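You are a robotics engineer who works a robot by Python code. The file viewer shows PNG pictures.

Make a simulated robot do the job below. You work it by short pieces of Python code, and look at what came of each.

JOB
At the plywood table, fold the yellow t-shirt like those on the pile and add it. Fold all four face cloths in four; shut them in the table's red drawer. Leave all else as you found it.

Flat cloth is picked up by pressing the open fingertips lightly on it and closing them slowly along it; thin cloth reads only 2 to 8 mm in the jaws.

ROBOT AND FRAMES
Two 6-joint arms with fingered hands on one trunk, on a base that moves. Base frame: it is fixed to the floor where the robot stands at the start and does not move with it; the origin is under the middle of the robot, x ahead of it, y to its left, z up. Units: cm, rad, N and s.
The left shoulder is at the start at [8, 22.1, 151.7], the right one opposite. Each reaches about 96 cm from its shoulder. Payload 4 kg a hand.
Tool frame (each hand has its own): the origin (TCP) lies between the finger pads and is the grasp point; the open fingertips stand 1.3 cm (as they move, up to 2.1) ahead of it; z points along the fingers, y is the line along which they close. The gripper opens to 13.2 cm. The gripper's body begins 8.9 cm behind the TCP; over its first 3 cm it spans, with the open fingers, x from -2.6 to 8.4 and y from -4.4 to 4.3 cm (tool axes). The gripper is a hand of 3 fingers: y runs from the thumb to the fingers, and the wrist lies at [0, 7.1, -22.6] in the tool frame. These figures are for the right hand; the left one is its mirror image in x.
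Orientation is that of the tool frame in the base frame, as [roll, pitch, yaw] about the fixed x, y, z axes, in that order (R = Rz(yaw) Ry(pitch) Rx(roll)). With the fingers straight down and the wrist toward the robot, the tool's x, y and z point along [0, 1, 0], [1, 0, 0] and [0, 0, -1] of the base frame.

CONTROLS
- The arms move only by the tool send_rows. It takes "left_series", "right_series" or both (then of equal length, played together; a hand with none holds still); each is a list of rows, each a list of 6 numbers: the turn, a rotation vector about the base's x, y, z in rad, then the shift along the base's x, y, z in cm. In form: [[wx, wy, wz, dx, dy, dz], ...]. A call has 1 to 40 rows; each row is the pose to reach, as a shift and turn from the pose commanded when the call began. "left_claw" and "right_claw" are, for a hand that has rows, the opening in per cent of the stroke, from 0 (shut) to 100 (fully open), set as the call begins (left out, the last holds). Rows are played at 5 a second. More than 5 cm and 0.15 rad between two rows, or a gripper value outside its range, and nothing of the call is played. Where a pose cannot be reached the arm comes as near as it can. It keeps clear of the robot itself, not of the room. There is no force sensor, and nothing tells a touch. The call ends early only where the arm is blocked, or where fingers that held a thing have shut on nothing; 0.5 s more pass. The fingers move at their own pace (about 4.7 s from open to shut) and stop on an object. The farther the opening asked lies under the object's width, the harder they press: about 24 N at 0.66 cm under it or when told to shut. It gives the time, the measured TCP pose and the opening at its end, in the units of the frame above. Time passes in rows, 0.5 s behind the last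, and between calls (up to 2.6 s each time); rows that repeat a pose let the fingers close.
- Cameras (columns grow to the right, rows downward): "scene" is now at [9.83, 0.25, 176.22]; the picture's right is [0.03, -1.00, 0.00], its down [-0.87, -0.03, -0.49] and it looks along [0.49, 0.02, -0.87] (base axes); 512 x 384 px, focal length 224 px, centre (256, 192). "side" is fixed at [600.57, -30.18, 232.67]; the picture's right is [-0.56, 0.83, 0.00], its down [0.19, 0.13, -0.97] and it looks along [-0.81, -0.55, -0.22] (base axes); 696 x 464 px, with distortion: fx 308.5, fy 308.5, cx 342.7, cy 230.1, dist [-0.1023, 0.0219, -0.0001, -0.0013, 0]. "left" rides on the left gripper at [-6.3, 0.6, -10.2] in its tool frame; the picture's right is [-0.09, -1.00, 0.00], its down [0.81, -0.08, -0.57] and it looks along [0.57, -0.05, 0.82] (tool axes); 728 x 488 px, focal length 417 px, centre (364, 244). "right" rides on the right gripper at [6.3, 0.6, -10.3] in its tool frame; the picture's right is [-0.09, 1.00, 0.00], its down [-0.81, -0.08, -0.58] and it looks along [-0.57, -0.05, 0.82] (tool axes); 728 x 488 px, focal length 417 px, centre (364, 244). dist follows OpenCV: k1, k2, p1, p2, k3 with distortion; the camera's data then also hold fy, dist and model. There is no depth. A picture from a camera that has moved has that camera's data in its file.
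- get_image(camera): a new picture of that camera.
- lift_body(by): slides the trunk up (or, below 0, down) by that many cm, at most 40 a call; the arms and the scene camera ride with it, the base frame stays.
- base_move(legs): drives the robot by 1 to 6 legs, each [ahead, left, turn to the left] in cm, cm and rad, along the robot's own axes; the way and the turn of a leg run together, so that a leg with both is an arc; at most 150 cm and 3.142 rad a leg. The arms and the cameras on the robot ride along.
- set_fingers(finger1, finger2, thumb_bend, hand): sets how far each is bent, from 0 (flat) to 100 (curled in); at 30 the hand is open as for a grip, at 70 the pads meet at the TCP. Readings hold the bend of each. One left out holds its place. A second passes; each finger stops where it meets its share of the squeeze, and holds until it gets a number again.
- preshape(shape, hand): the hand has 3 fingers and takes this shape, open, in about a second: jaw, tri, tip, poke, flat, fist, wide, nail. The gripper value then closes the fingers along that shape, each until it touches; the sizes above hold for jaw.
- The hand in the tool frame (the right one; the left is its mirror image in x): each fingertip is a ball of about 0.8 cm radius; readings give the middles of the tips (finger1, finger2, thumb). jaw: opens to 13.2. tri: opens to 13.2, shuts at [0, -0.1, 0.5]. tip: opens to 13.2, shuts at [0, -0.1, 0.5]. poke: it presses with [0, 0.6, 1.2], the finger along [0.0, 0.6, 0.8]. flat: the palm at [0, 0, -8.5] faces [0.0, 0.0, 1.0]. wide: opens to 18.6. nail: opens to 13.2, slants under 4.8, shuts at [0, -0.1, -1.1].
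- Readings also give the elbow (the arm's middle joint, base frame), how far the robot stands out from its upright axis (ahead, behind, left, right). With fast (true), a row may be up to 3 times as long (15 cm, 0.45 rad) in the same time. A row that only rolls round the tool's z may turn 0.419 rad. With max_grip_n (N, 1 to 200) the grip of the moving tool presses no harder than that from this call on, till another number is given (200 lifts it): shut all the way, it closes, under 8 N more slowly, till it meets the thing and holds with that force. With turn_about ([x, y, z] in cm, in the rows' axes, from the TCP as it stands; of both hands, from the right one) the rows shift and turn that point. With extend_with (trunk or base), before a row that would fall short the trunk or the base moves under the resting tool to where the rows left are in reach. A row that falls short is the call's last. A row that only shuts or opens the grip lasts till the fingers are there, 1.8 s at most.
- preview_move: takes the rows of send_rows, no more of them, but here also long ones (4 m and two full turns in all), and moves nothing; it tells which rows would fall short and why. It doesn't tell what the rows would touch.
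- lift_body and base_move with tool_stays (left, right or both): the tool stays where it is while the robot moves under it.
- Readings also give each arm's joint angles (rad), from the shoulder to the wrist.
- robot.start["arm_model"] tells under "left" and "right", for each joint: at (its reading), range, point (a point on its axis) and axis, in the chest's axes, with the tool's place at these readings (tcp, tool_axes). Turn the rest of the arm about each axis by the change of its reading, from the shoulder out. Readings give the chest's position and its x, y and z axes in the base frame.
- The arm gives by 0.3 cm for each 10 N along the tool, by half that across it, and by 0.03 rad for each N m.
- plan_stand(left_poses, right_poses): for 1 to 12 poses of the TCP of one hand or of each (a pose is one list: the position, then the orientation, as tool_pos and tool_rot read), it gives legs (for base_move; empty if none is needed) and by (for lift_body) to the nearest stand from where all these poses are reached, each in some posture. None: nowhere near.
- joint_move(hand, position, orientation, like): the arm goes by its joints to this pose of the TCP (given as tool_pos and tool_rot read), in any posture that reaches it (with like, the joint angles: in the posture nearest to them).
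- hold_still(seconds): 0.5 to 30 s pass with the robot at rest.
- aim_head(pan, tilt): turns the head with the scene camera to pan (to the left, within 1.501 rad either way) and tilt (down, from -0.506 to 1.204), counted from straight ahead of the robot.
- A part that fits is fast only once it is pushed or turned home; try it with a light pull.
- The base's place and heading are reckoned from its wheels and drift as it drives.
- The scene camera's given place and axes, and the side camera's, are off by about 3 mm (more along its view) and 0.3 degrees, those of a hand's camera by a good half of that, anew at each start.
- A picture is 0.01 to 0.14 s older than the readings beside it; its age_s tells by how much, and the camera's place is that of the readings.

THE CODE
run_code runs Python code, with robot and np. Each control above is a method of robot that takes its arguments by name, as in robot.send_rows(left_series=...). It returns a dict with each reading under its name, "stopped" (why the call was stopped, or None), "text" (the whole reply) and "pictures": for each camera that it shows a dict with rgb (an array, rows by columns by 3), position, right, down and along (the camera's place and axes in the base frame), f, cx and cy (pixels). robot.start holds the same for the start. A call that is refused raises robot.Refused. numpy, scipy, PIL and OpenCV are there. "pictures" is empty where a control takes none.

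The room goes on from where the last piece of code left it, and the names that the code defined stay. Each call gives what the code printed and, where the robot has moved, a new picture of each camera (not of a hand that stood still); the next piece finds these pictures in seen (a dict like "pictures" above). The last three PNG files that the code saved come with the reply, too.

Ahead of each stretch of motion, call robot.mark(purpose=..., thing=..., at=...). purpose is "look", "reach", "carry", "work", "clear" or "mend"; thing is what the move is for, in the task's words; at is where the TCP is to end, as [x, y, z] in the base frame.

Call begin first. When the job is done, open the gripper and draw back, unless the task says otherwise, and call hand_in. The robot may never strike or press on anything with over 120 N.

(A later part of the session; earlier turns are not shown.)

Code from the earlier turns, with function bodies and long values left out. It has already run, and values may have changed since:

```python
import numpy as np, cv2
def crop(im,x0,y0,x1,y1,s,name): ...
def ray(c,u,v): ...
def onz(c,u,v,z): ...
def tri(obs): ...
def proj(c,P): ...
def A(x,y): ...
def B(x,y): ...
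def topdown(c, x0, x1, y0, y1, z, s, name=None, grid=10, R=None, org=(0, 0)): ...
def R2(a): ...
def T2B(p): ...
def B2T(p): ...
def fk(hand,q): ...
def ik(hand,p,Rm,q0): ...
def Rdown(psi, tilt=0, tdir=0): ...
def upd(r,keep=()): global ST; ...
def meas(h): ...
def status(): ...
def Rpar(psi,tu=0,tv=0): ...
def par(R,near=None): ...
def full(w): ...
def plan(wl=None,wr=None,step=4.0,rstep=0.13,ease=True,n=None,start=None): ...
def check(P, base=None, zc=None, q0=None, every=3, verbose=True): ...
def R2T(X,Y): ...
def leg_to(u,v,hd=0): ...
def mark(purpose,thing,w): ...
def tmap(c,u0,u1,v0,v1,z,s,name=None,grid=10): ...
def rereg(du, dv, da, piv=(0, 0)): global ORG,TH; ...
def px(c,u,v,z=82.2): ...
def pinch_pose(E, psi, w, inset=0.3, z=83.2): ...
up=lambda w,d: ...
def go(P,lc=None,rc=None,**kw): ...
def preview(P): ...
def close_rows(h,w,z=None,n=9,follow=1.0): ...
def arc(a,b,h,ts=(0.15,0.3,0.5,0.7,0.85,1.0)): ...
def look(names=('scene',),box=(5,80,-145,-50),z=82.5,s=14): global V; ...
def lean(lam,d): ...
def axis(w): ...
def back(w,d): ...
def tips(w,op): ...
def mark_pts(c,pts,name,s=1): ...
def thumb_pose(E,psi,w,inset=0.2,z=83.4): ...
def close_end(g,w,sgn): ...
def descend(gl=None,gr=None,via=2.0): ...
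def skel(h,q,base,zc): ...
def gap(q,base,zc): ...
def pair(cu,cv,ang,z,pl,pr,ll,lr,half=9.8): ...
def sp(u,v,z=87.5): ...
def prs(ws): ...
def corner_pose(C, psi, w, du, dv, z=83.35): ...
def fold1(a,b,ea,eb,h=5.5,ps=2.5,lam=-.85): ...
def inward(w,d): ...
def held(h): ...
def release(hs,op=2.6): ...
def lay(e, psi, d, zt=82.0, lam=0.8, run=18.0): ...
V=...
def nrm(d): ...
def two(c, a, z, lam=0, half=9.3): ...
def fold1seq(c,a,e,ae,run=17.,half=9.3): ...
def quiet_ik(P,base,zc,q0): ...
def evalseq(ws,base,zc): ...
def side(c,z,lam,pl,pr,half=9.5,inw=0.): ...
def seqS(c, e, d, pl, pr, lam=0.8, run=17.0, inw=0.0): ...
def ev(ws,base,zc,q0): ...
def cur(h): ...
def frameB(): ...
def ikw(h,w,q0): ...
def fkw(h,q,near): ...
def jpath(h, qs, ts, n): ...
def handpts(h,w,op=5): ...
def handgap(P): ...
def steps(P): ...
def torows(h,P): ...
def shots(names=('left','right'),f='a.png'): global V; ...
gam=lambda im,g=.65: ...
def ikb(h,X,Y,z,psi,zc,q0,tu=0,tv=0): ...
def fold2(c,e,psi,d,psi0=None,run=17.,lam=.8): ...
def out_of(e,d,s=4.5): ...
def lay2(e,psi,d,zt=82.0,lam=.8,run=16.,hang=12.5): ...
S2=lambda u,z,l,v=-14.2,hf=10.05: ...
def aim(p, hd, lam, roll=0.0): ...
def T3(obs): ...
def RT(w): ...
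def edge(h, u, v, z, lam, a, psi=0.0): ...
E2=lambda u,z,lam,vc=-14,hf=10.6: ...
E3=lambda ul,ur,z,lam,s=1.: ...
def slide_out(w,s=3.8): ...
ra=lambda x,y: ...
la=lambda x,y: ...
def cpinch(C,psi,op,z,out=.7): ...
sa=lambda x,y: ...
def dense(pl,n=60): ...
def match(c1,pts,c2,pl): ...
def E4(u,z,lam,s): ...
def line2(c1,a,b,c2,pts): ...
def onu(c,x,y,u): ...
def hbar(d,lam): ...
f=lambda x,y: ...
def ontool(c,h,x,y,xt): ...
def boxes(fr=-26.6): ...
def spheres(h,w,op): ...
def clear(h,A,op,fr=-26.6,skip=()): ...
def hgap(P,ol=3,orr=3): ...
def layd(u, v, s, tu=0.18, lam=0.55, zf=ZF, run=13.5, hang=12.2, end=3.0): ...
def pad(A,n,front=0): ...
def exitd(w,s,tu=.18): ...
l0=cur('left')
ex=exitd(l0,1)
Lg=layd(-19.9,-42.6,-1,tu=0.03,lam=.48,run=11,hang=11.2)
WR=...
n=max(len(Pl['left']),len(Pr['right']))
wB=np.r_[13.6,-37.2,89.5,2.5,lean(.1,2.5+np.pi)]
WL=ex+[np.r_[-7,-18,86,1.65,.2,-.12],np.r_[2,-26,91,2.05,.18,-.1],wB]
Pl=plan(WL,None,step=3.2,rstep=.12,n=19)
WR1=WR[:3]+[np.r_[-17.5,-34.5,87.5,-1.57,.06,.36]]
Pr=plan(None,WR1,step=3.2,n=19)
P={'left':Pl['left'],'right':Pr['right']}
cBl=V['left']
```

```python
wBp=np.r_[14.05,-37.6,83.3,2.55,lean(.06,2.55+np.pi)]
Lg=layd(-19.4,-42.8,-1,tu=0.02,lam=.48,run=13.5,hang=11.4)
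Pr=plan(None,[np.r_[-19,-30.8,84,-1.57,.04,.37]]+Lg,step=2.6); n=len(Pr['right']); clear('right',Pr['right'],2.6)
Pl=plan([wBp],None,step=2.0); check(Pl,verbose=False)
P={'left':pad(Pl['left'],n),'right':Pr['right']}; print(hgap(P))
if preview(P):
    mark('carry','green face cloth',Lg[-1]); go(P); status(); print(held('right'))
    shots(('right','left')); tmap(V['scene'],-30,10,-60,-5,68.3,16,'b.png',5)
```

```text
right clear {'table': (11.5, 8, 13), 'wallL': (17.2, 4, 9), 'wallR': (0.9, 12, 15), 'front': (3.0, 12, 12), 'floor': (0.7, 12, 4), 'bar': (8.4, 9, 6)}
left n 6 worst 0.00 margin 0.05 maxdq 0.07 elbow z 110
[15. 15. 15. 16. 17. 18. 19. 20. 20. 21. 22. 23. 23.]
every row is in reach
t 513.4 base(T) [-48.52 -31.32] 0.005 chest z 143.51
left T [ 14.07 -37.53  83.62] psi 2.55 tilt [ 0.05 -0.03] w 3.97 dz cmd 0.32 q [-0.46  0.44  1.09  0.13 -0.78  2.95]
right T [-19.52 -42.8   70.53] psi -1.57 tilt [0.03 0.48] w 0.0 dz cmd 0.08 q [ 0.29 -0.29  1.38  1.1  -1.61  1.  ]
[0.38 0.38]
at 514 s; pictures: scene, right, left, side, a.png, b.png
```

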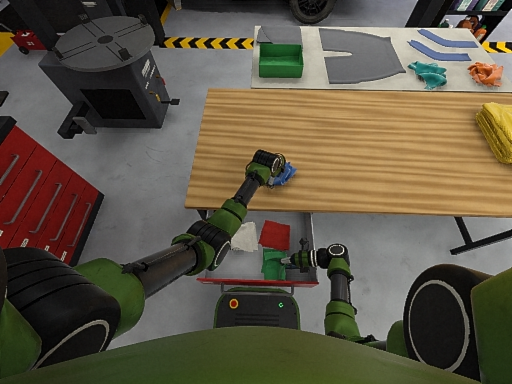

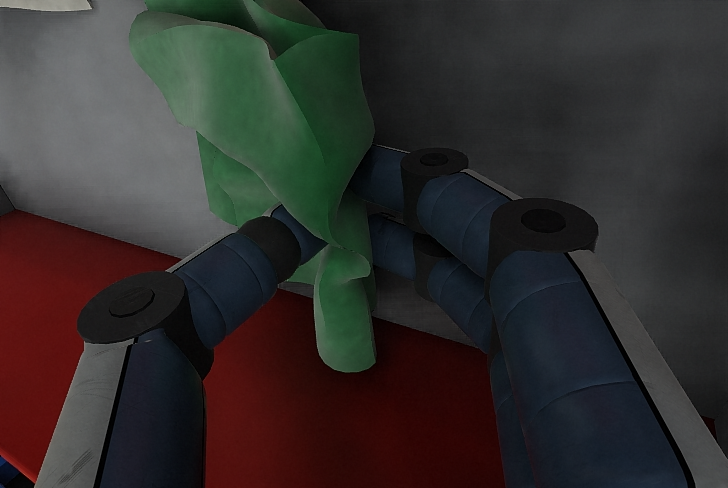

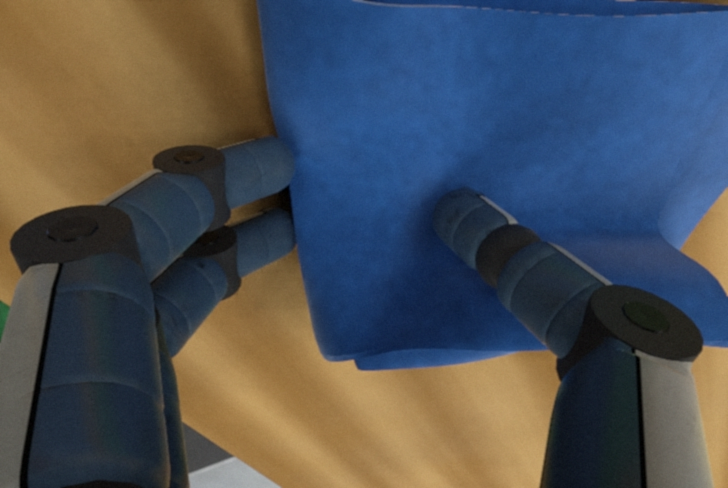

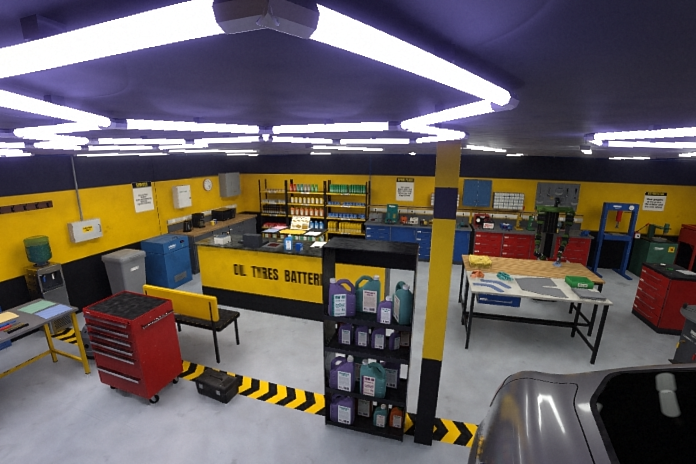

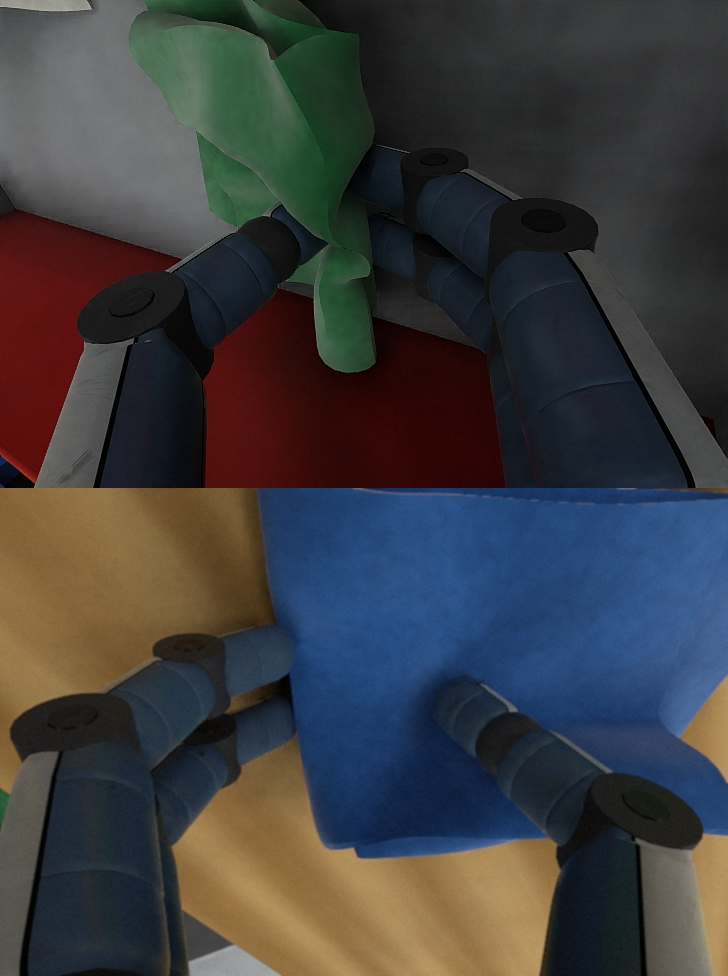

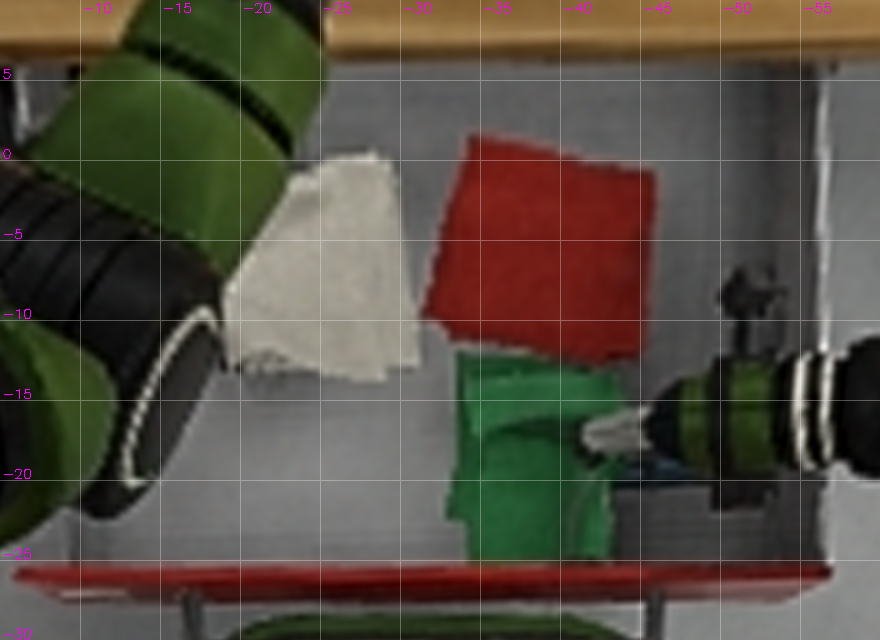

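```python
mark('reach','blue face cloth',wBp)
go({'left':np.array([wBp]),'right':np.array([cur('right')])},lc=0,rc=2.7/.132); status(); print(held('left'))
shots(('right','left')); tmap(V['scene'],-30,10,-60,-5,68.3,16,'b.png',5)
```

```text
t 516.6 base(T) [-48.51 -31.33] 0.005 chest z 143.51
left T [ 14.12 -37.58  83.55] psi 2.55 tilt [ 0.05 -0.03] w 0.57 dz cmd 0.25 q [-0.46  0.43  1.09  0.13 -0.77  2.95]
right T [-19.52 -42.79  70.54] psi -1.57 tilt [0.02 0.48] w 2.59 dz cmd 0.09 q [ 0.29 -0.29  1.38  1.1  -1.61  1.  ]
[0.72 0.76]
at 517 s; pictures: scene, right, left, side, a.png, b.png
```

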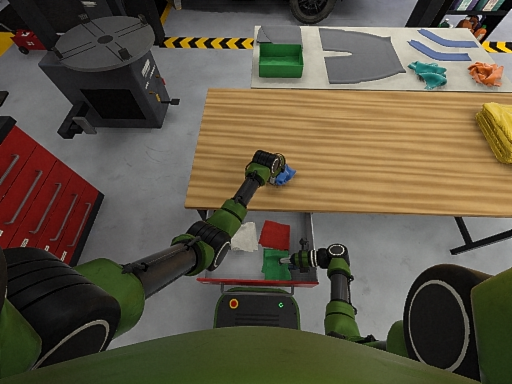

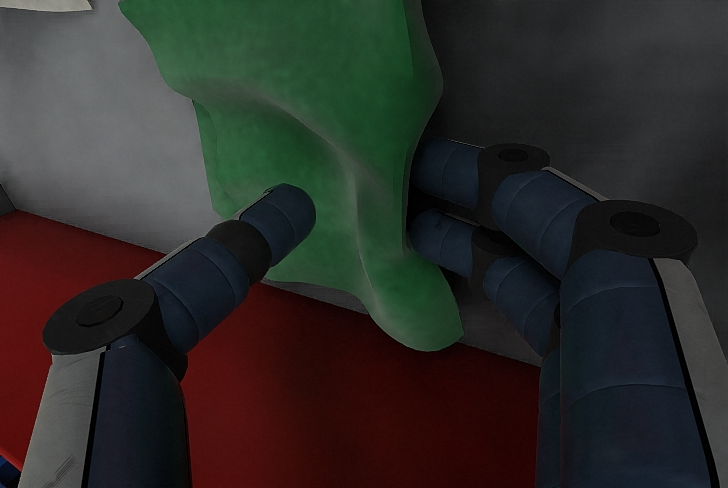

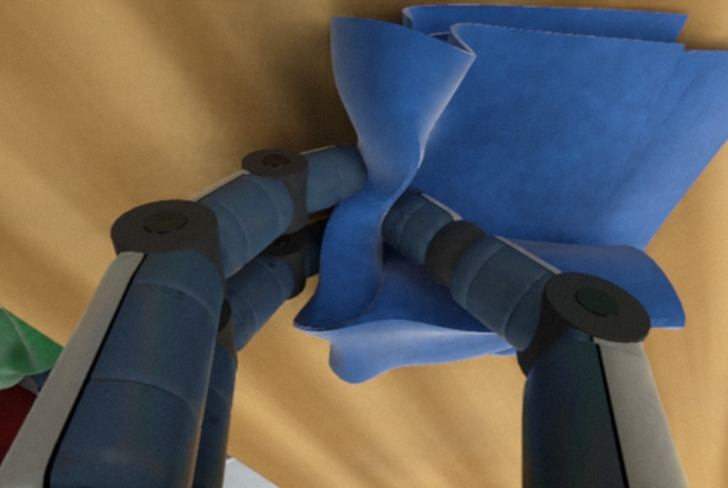

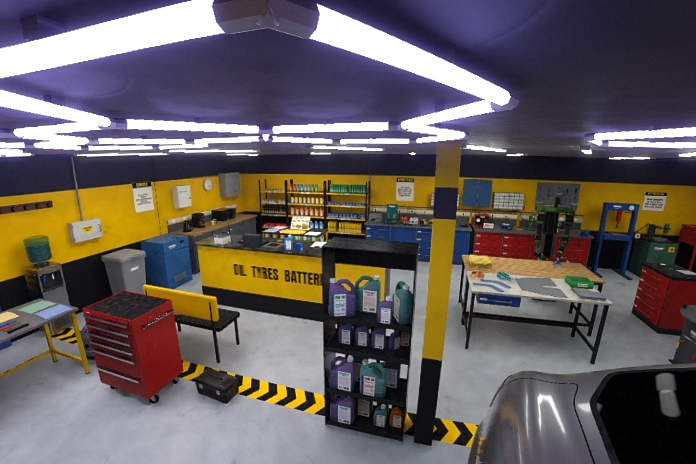

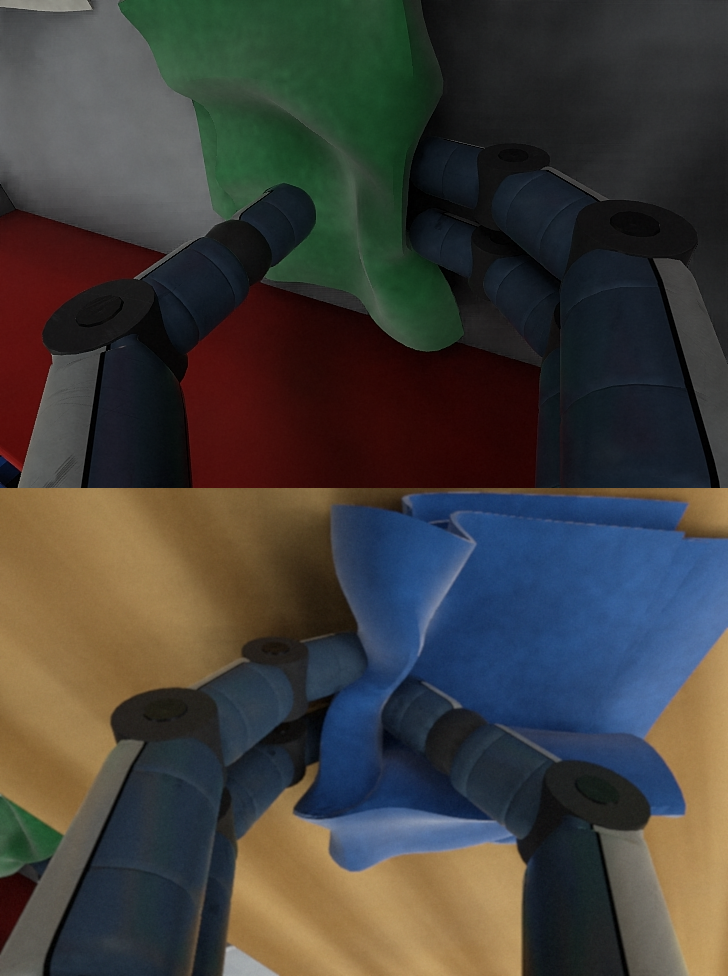

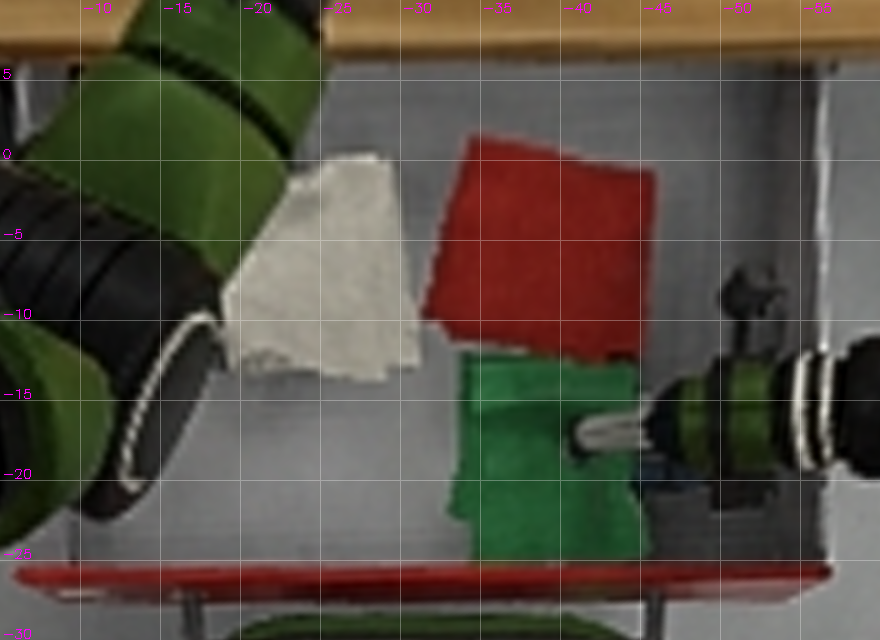

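```python
r0=cur('right'); ex=exitd(r0,-1,tu=.02); ex[1][1]+=.2; ex[2][1]+=.3
WR=ex+[np.r_[-15,-47,84,-1.57,.0,.2]]
WL=[np.r_[15.2,-38.4,89.5,2.52,.08,-.06],np.r_[12,-37,95.5,2.35,.1,-.1],np.r_[2,-33,95.5,2.0,.12,-.22]]
P=plan(WL,WR,step=3.0) if False else None
Pl=plan(WL,None,step=2.8,rstep=.11); n=len(Pl['left']); Pr=plan(None,WR,step=3,n=n)
P={'left':Pl['left'],'right':Pr['right']}; check(P,every=3); clear('right',P['right'],2.6); print(hgap(P)); preview(P)
```

```text
l 0 [ 14.4  -37.81  84.12   2.55   0.05  -0.04] [-0.47  0.44  1.09  0.13 -0.78  2.96] e 0.00 m 0.05
l 3 [ 14.92 -38.28  91.25   2.5    0.09  -0.07] [-0.46  0.42  1.31  0.17 -0.95  2.91] e 0.00 m 0.09
l 6 [  9.64 -36.02  95.5    2.25   0.11  -0.13] [-0.41  0.27  1.65  0.4  -1.15  2.64] e 0.00 m 0.36
l 9 [  2.85 -33.33  95.5    2.03   0.12  -0.21] [-0.34  0.08  1.87  0.63 -1.25  2.38] e 0.00 m 0.62
l 10 [  2.   -33.    95.5    2.     0.12  -0.22] [-0.33  0.06  1.89  0.66 -1.26  2.35] e 0.00 m 0.65
left n 11 worst 0.00 margin 0.05 maxdq 0.12 elbow z 106
r 0 [-19.4  -43.45  70.45  -1.57   0.02   0.45] [ 0.3  -0.3   1.4   1.07 -1.61  1.01] e 0.00 m 0.40
r 3 [-19.44 -46.24  72.03  -1.57   0.02   0.19] [ 0.21 -0.38  1.62  0.87 -1.51  1.18] e 0.00 m 0.50
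r 6 [-19.23 -46.66  78.76  -1.57   0.02   0.15] [ 0.18 -0.44  1.88  0.84 -1.61  1.35] e 0.00 m 0.40
r 9 [-15.57 -46.97  83.5   -1.57   0.     0.19] [ 0.2  -0.35  1.95  0.88 -1.74  1.47] e 0.00 m 0.27
r 10 [-15.   -47.    84.    -1.57  -0.     0.2 ] [ 0.2  -0.33  1.95  0.89 -1.75  1.49] e 0.00 m 0.25
right n 11 worst 0.00 margin 0.25 maxdq 0.10 elbow z 107
right clear {'table': (11.5, 0, 13), 'wallL': (30.5, 0, 10), 'wallR': (0.7, 4, 6), 'front': (3.0, 0, 12), 'floor': (0.8, 0, 4), 'bar': (9.0, 0, 5)}
[24. 25. 26. 26. 25. 24. 22. 20. 18. 16. 15.]
every row is in reach
at 517 s; pictures: scene, side
```

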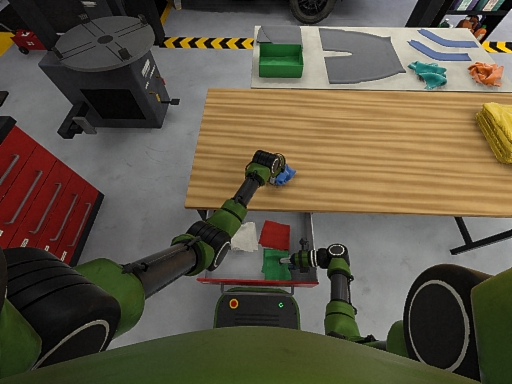

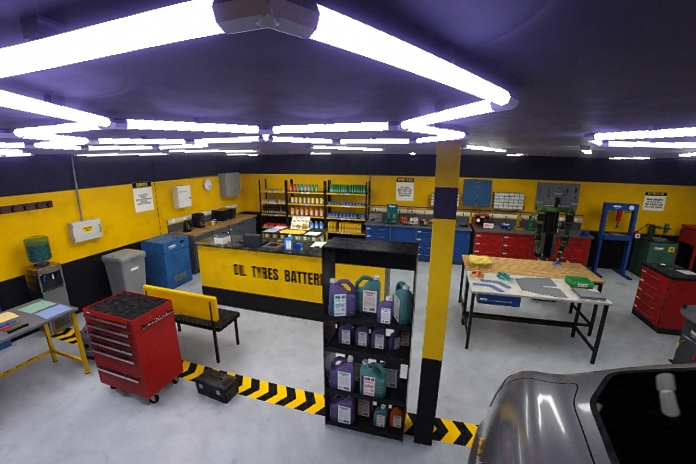

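```python
WR=ex+[np.r_[-14,-47.5,84,-1.57,.08,.2]]
WL=[np.r_[15.2,-38.4,89.5,2.52,.08,-.06],np.r_[12,-36.5,95.5,2.35,.1,-.1],np.r_[0,-29,95.5,1.95,.12,-.22]]
Pl=plan(WL,None,step=2.8,rstep=.11); n=len(Pl['left']); Pr=plan(None,WR,step=3,n=n)
P={'left':Pl['left'],'right':Pr['right']}; print(hgap(P)); clear('right',P['right'],2.6)
if preview(P):
    mark('carry','blue face cloth',np.r_[-19.5,-19.9,70.5]); go(P); status(); print(held('left'))
    shots(('right','left')); crop(V['scene']['rgb'],190,150,340,290,7,'b.png')
```

```text
[24. 25. 26. 26. 26. 25. 24. 22. 21. 20. 18. 18. 17.]
right clear {'table': (11.5, 0, 13), 'wallL': (30.4, 0, 10), 'wallR': (0.8, 4, 2), 'front': (3.0, 0, 12), 'floor': (0.8, 0, 4), 'bar': (9.0, 0, 5)}
every row is in reach
t 519.7 base(T) [-48.52 -31.32] 0.005 chest z 143.51
left T [ -0.08 -28.94  95.52] psi 1.95 tilt [ 0.12 -0.22] w 0.54 dz cmd 0.02 q [-0.23 -0.01  1.98  0.73 -1.36  2.24]
right T [-14.04 -47.46  84.07] psi -1.57 tilt [0.08 0.2 ] w 2.59 dz cmd 0.07 q [ 0.22 -0.34  1.96  0.9  -1.72  1.42]
[0.72 0.63]
at 520 s; pictures: scene, right, left, side, a.png, b.png
```

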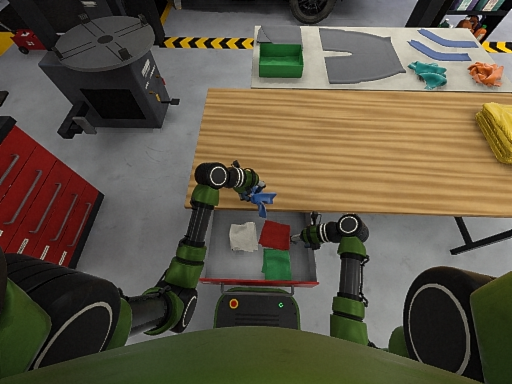

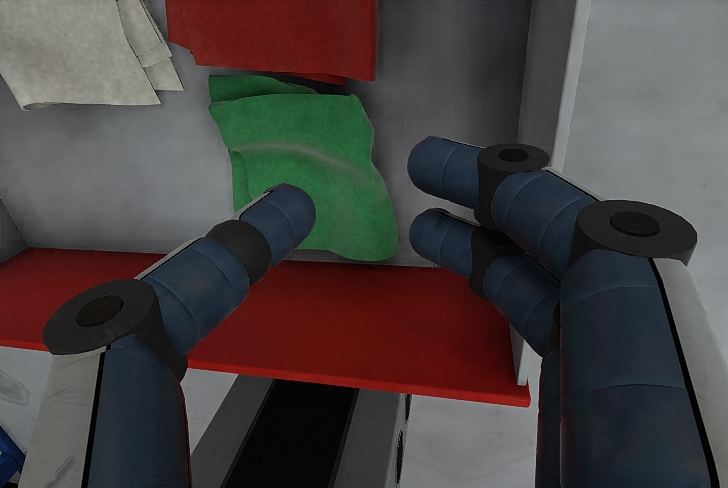

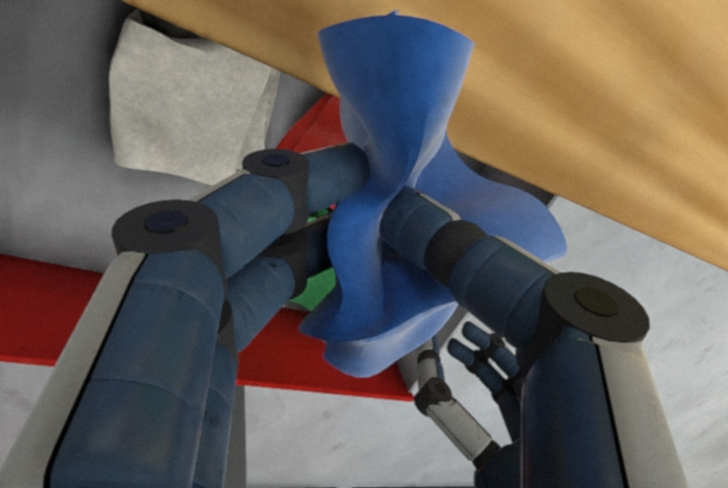

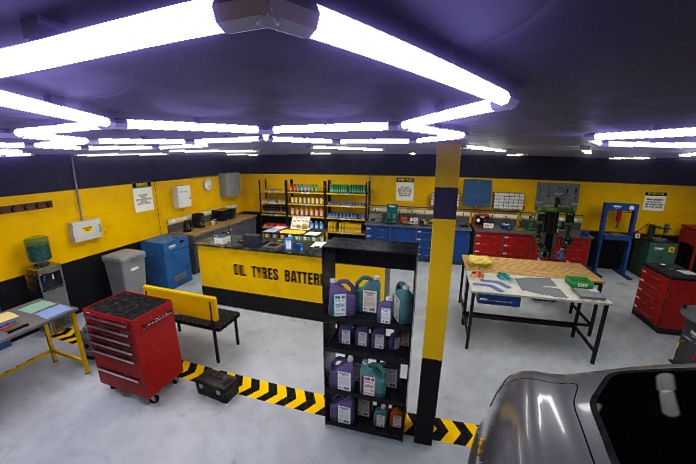

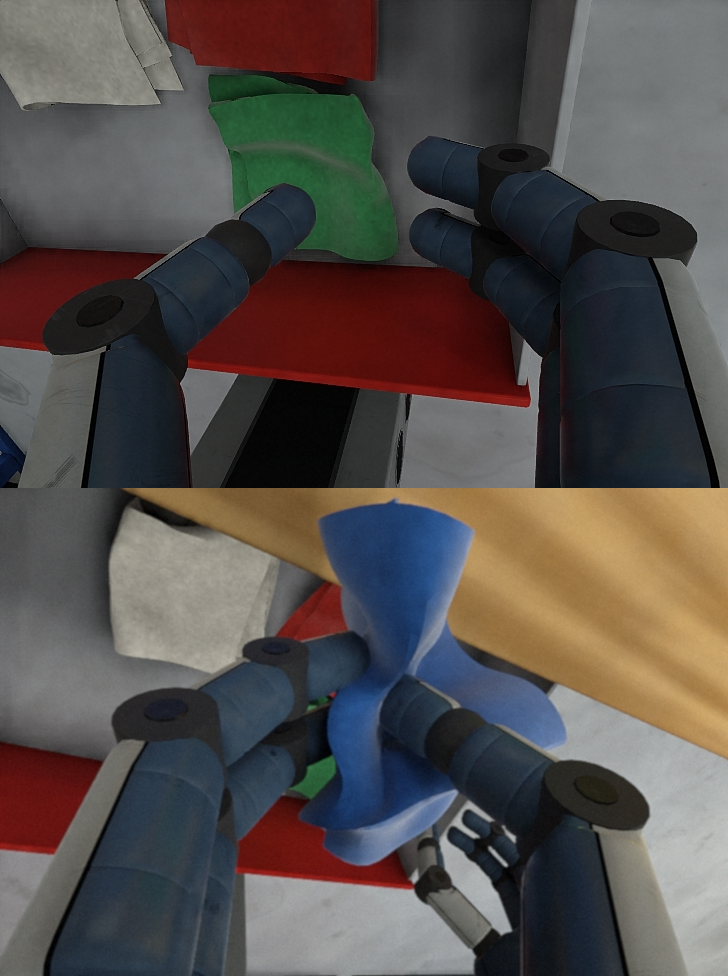

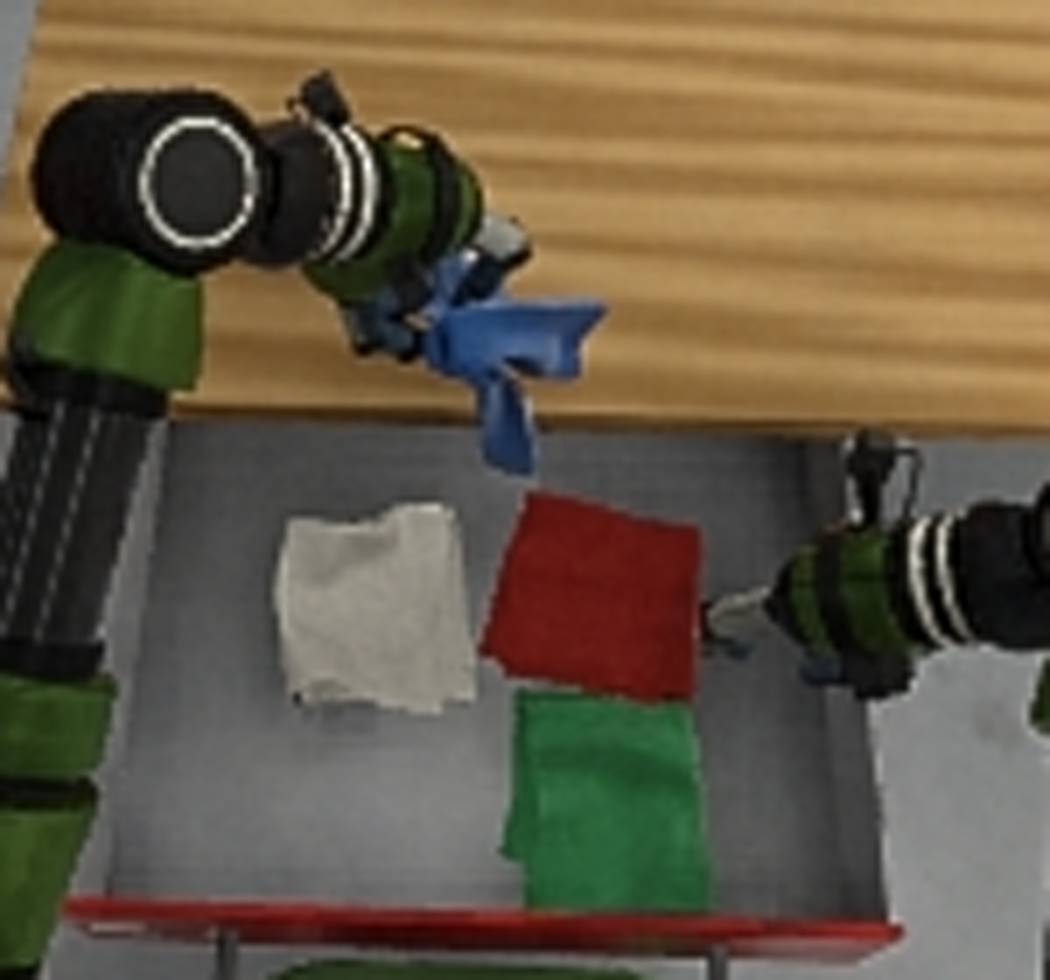

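```python
Lb=layd(-20.0,-19.8,1,tu=0.02,lam=.48,run=10.5,hang=12)
for w in Lb: w[3]=1.6
WL=[np.r_[-11,-28.5,92,1.72,.1,-.32],np.r_[-19,-29.8,85.5,1.62,.04,-.37]]+Lb
Pl=plan(WL,None,step=2.8); check(Pl,every=3); clear('left',Pl['left'],2.6)
P={'left':Pl['left'],'right':np.repeat([cur('right')],len(Pl['left']),0)}; print(hgap(P,.6,2.6))
preview(Pl)
```

```text
l 0 [ -0.87 -28.9   95.37   1.93   0.12  -0.23] [-0.24 -0.04  1.99  0.75 -1.35  2.22] e 0.00 m 0.57
l 3 [ -7.69 -28.52  93.46   1.78   0.11  -0.29] [-0.21 -0.21  2.08  0.89 -1.38  2.02] e 0.00 m 0.48
l 6 [-14.81 -28.86  89.89   1.67   0.08  -0.34] [-0.23 -0.38  2.1   0.99 -1.34  1.84] e 0.00 m 0.47
l 9 [-19.45 -30.    83.82   1.61   0.03  -0.37] [-0.29 -0.45  1.96  1.07 -1.24  1.66] e 0.00 m 0.61
l 12 [-20.   -28.31  76.59   1.6    0.02  -0.49] [-0.12 -0.4   1.65  1.24 -1.32  1.31] e 0.00 m 0.68
l 15 [-20.   -22.28  71.43   1.6    0.02  -0.5 ] [ 0.19 -0.33  1.42  1.17 -1.54  1.07] e 0.00 m 0.47
l 17 [-20.   -19.8   70.45   1.6    0.02  -0.48] [ 0.29 -0.3   1.38  1.1  -1.6   1.01] e 0.00 m 0.40
left n 18 worst 0.00 margin 0.40 maxdq 0.18 elbow z 106
left clear {'table': (11.5, 1, 4), 'wallL': (1.0, 17, 15), 'wallR': (19.9, 11, 9), 'front': (2.4, 17, 12), 'floor': (0.8, 17, 0), 'bar': (7.7, 15, 2)}
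[17. 17. 15. 14. 13. 12. 11. 10. 10. 10. 10. 11. 13. 16. 18. 21. 22. 23.]
every row is in reach
at 521 s; pictures: scene, side
```

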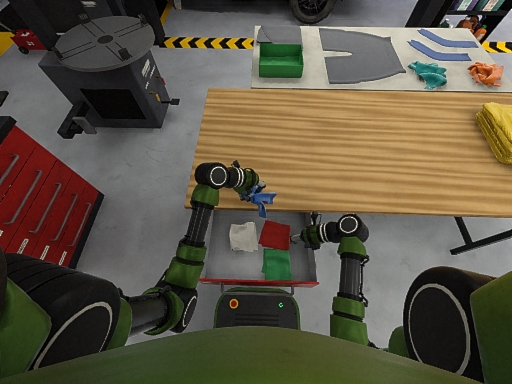

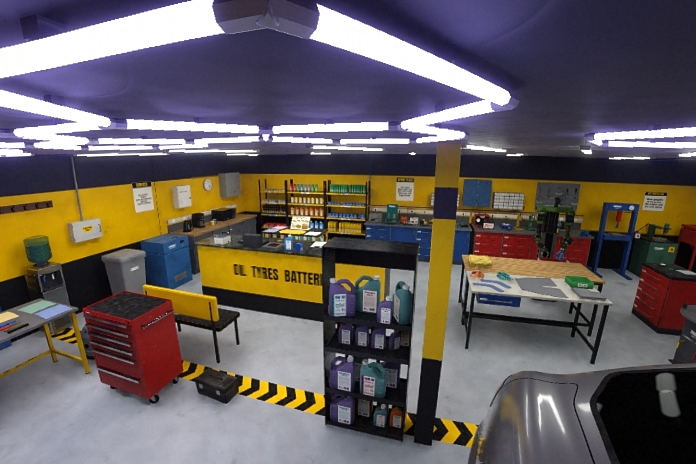

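```python
for w in Lb: w[0]=-19.6
WL=[np.r_[-11,-28.5,92,1.72,.1,-.32],np.r_[-18.5,-29.8,85.5,1.62,.04,-.37]]+Lb
Pl=plan(WL,None,step=2.8)
mark('carry','blue face cloth',Lb[-1]); go(Pl); status(); print(held('left'))
shots(('right','left')); tmap(V['scene'],-30,10,-60,-5,68.3,16,'b.png',5)
```

```text
t 525.4 base(T) [-48.52 -31.32] 0.005 chest z 143.51
left T [-19.65 -19.79  70.45] psi 1.60 tilt [ 0.02 -0.48] w 0.46 dz cmd 0.00 q [ 0.29 -0.29  1.38  1.1  -1.61  1.02]
right T [-14.05 -47.43  84.09] psi -1.56 tilt [0.08 0.2 ] w 2.59 dz cmd 0.09 q [ 0.21 -0.34  1.96  0.9  -1.72  1.42]
[0.67 0.51]
at 525 s; pictures: scene, left, side, a.png, b.png
```

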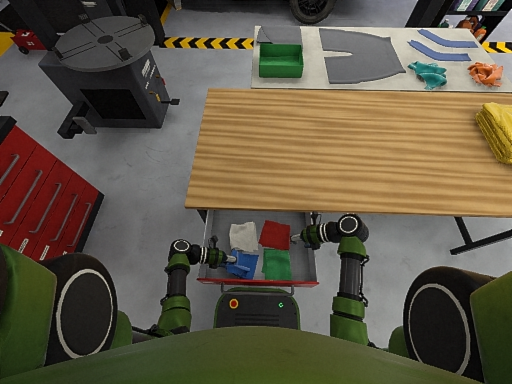

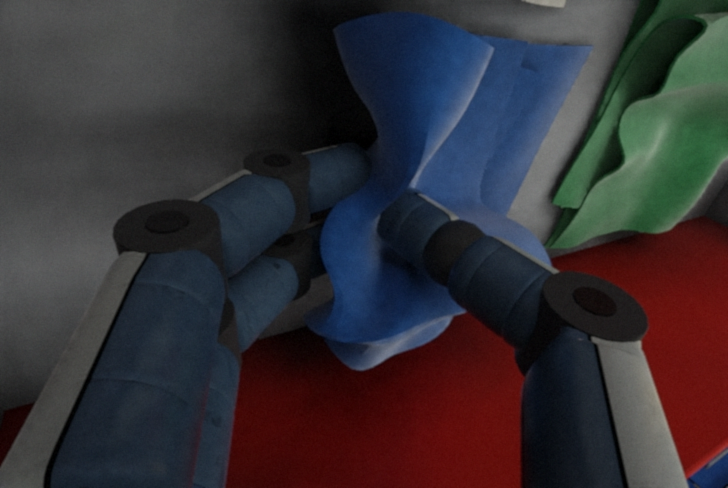

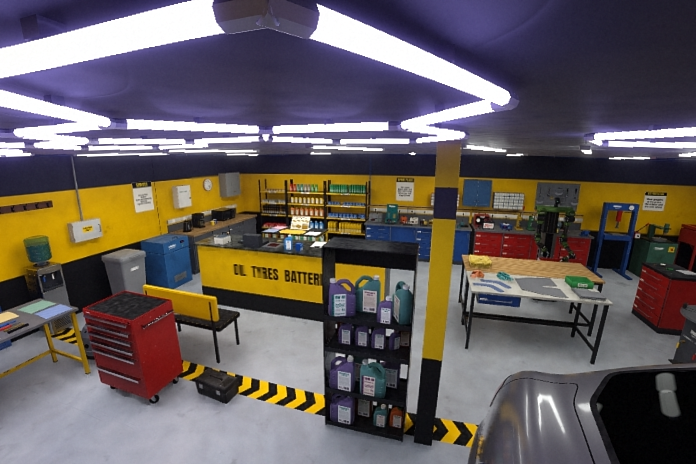

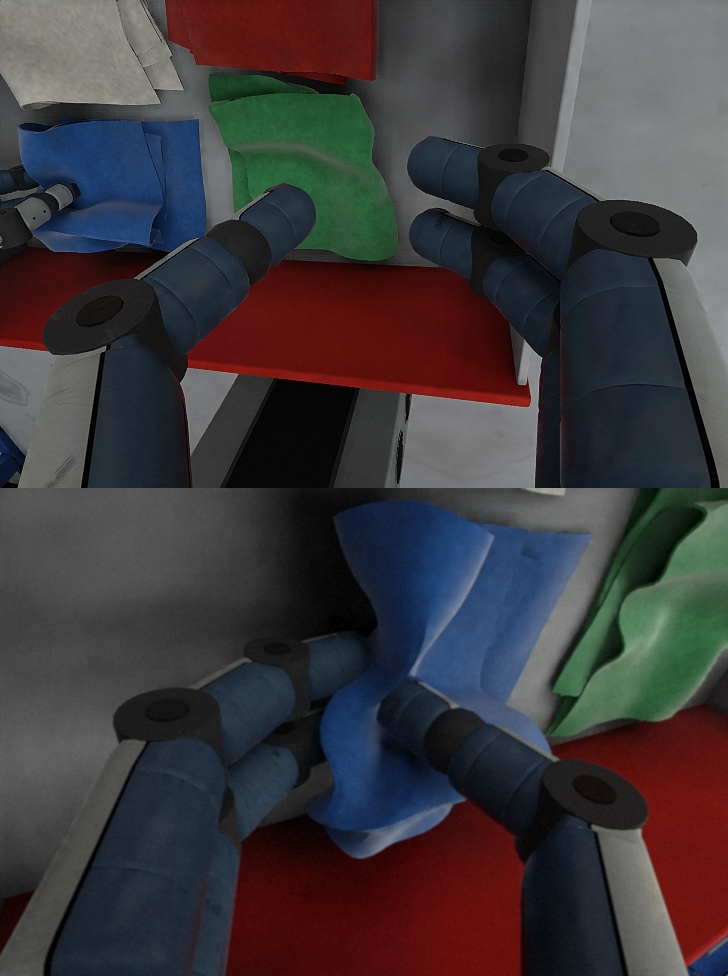

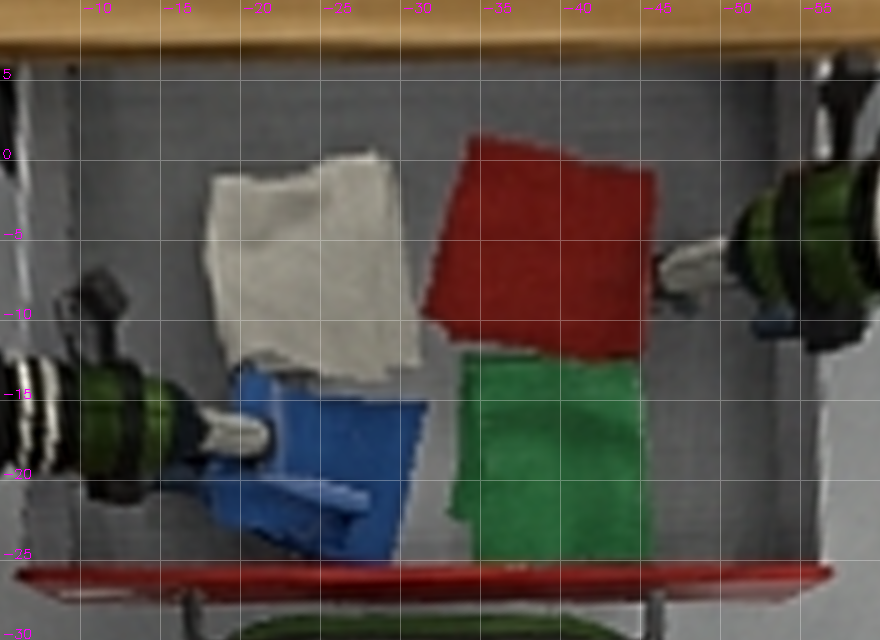

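```python
l0=cur('left'); ex=exitd(l0,1,tu=.02); ex[1][1]-=.2; ex[2][1]-=.3
WL=ex+[np.r_[-17,-16,80,1.6,.04,-.17]]
Pl=plan(WL,None,step=2.8); clear('left',Pl['left'],2.7)
if preview(Pl):
    mark('clear','blue face cloth',WL[-1]); release(('left',),2.7); go(Pl); status()
    shots(('right','left')); tmap(V['scene'],-30,10,-60,-5,68.3,16,'b.png',5); crop(gam(V['right']['rgb'],.65),0,0,420,300,2.8,'c.png')
```

```text
left clear {'table': (11.7, 0, 13), 'wallL': (0.9, 3, 6), 'wallR': (30.4, 0, 10), 'front': (2.8, 0, 12), 'floor': (0.8, 0, 0), 'bar': (8.7, 0, 1)}
every row is in reach
open [2.92]
t 528.8 base(T) [-48.52 -31.32] 0.005 chest z 143.51
left T [-17.07 -16.02  80.01] psi 1.60 tilt [ 0.04 -0.17] w 2.89 dz cmd 0.01 q [ 0.18 -0.39  1.89  0.86 -1.62  1.39]
right T [-14.06 -47.43  84.09] psi -1.56 tilt [0.08 0.2 ] w 2.59 dz cmd 0.09 q [ 0.21 -0.34  1.96  0.9  -1.72  1.42]
at 529 s; pictures: scene, left, side, a.png, b.png, c.png
```

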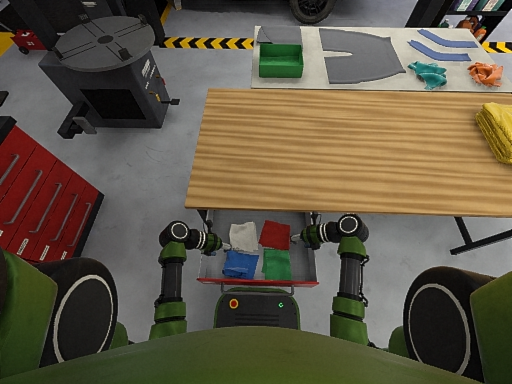

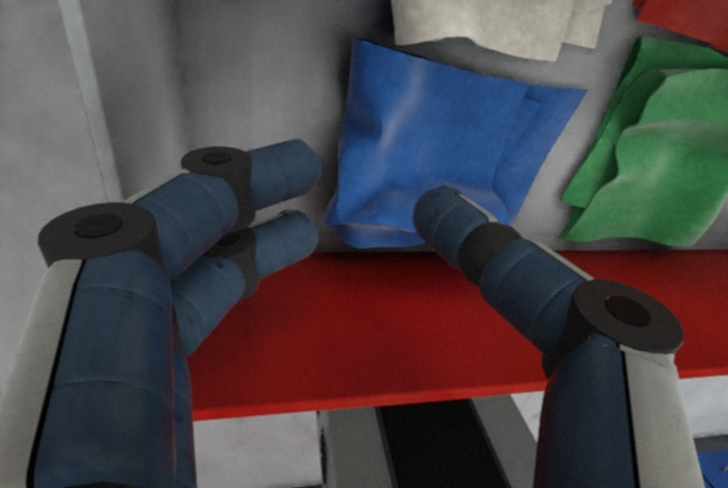

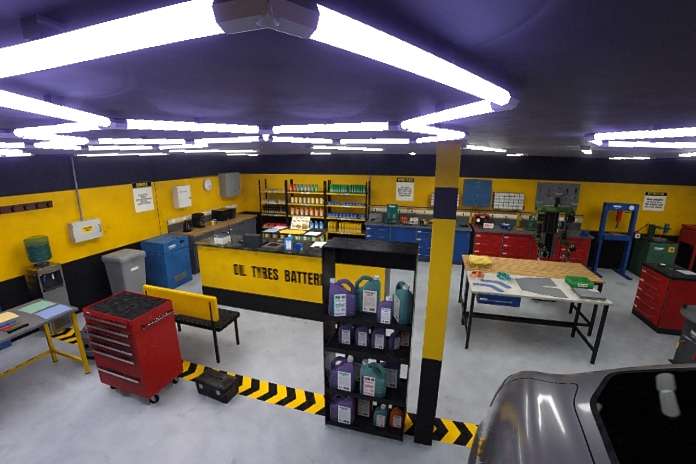

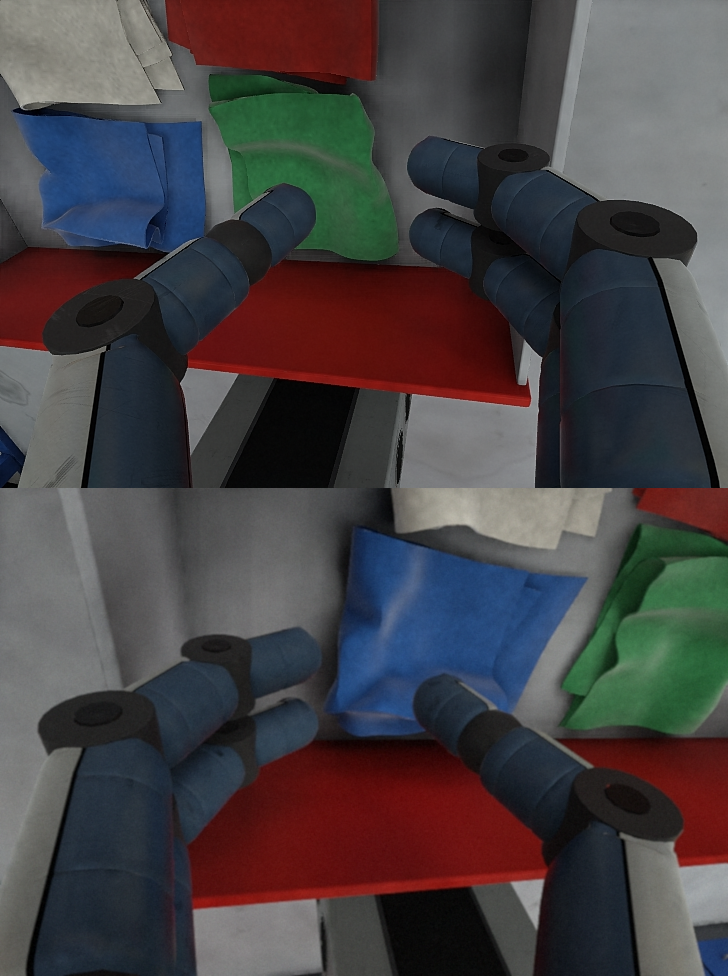

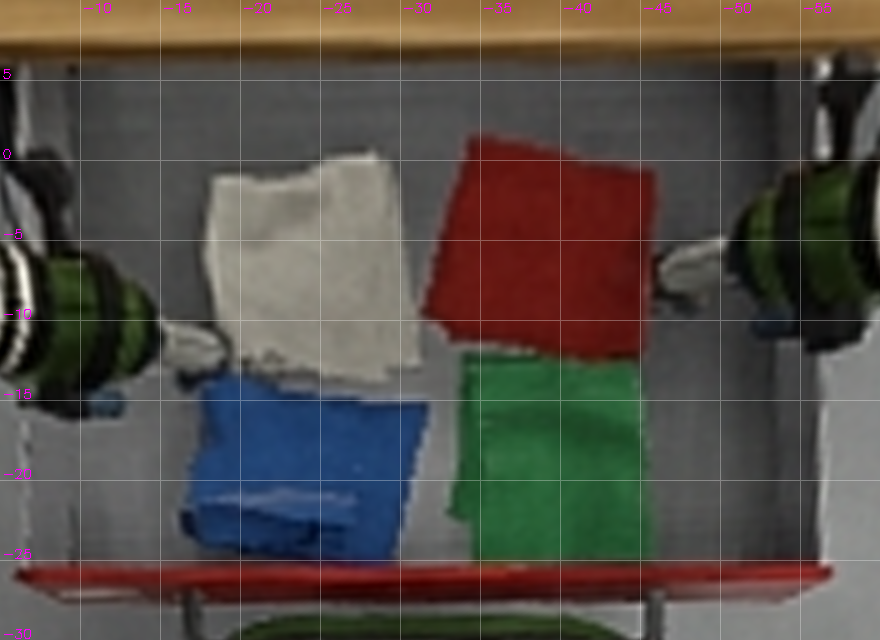

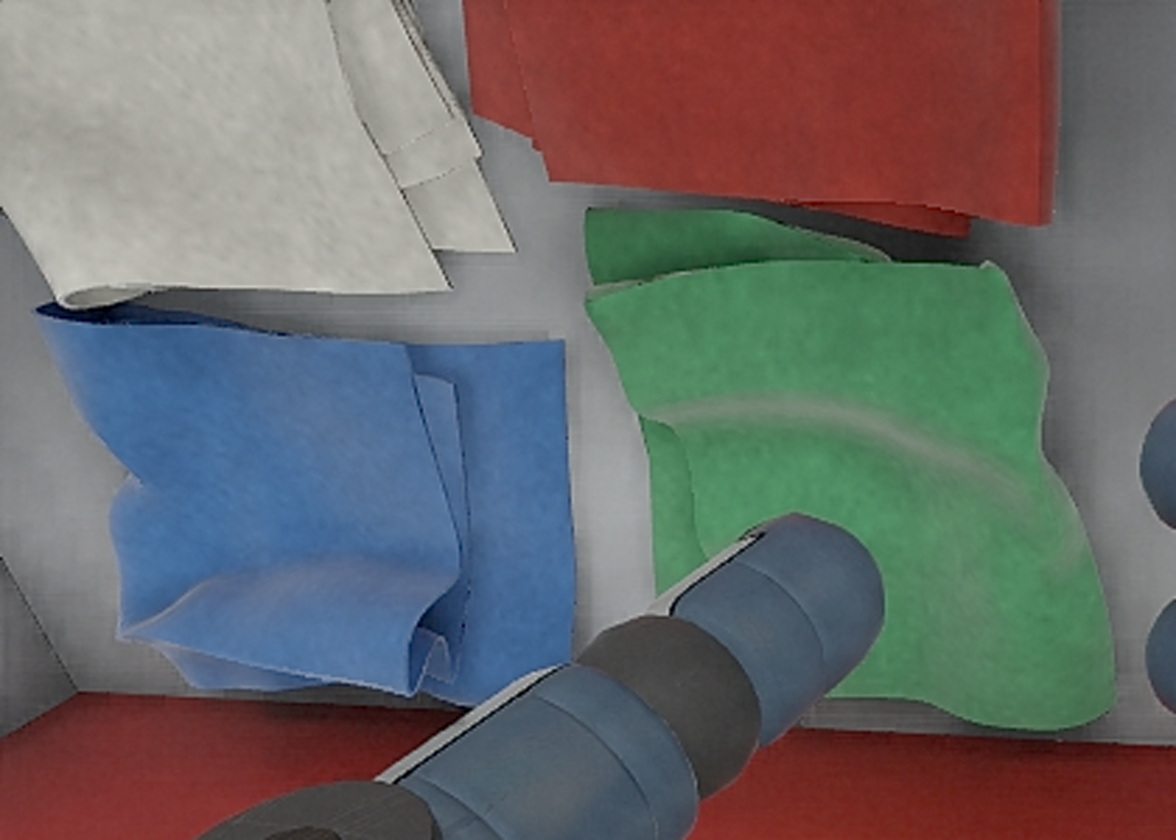

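```python
cr,cl,cs=V['right'],V['left'],V['scene']
crop(gam(cl['rgb'],.65),300,0,728,280,2.8,'a.png'); crop(gam(cs['rgb'],.8),215,215,300,288,13,'b.png')
g=lambda x,y:(x/2.8-.3,y/2.8-.3)
print('blue far nose',T3([(cr,*g(35,310)),(cl,356,39)]))
print('blue L4 corner',T3([(cr,*g(408,345)),(cl,528,85)]))
print('blue long corner',T3([(cr,*g(565,340)),(cl,587,90)]))
print('blue lobe nose',T3([(cr,*g(118,636)),(cl,327,222)]))
print('green bottom lobe',T3([(cr,*g(588,210)),(cl,641,37)]))
print('green top lobe',T3([(cr,*g(588,292)),(cl,650,69)]))
print('green ridge',T3([(cr,*g(640,415)),(cl,621,133)]))
tmap(cr,-30,-5,-50,-12,68.2,28,'c.png',2)
```

```text
blue far nose (array([-13.7 , -17.22,  68.8 ]), [0.01, 0.01])
blue L4 corner (array([-15.19, -27.4 ,  67.75]), [0.04, 0.04])
blue long corner (array([-15.29, -31.66,  67.21]), [0.02, 0.02])
blue lobe nose (array([-22.79, -16.3 ,  70.35]), [0.01, 0.01])
green bottom lobe (array([-12.19, -33.46,  67.55]), [0.04, 0.04])
green top lobe (array([-13.7 , -33.74,  68.87]), [0.06, 0.06])
green ridge (array([-17.11, -34.02,  68.5 ]), [0.24, 0.24])
at 529 s; pictures: a.png, b.png, c.png
```

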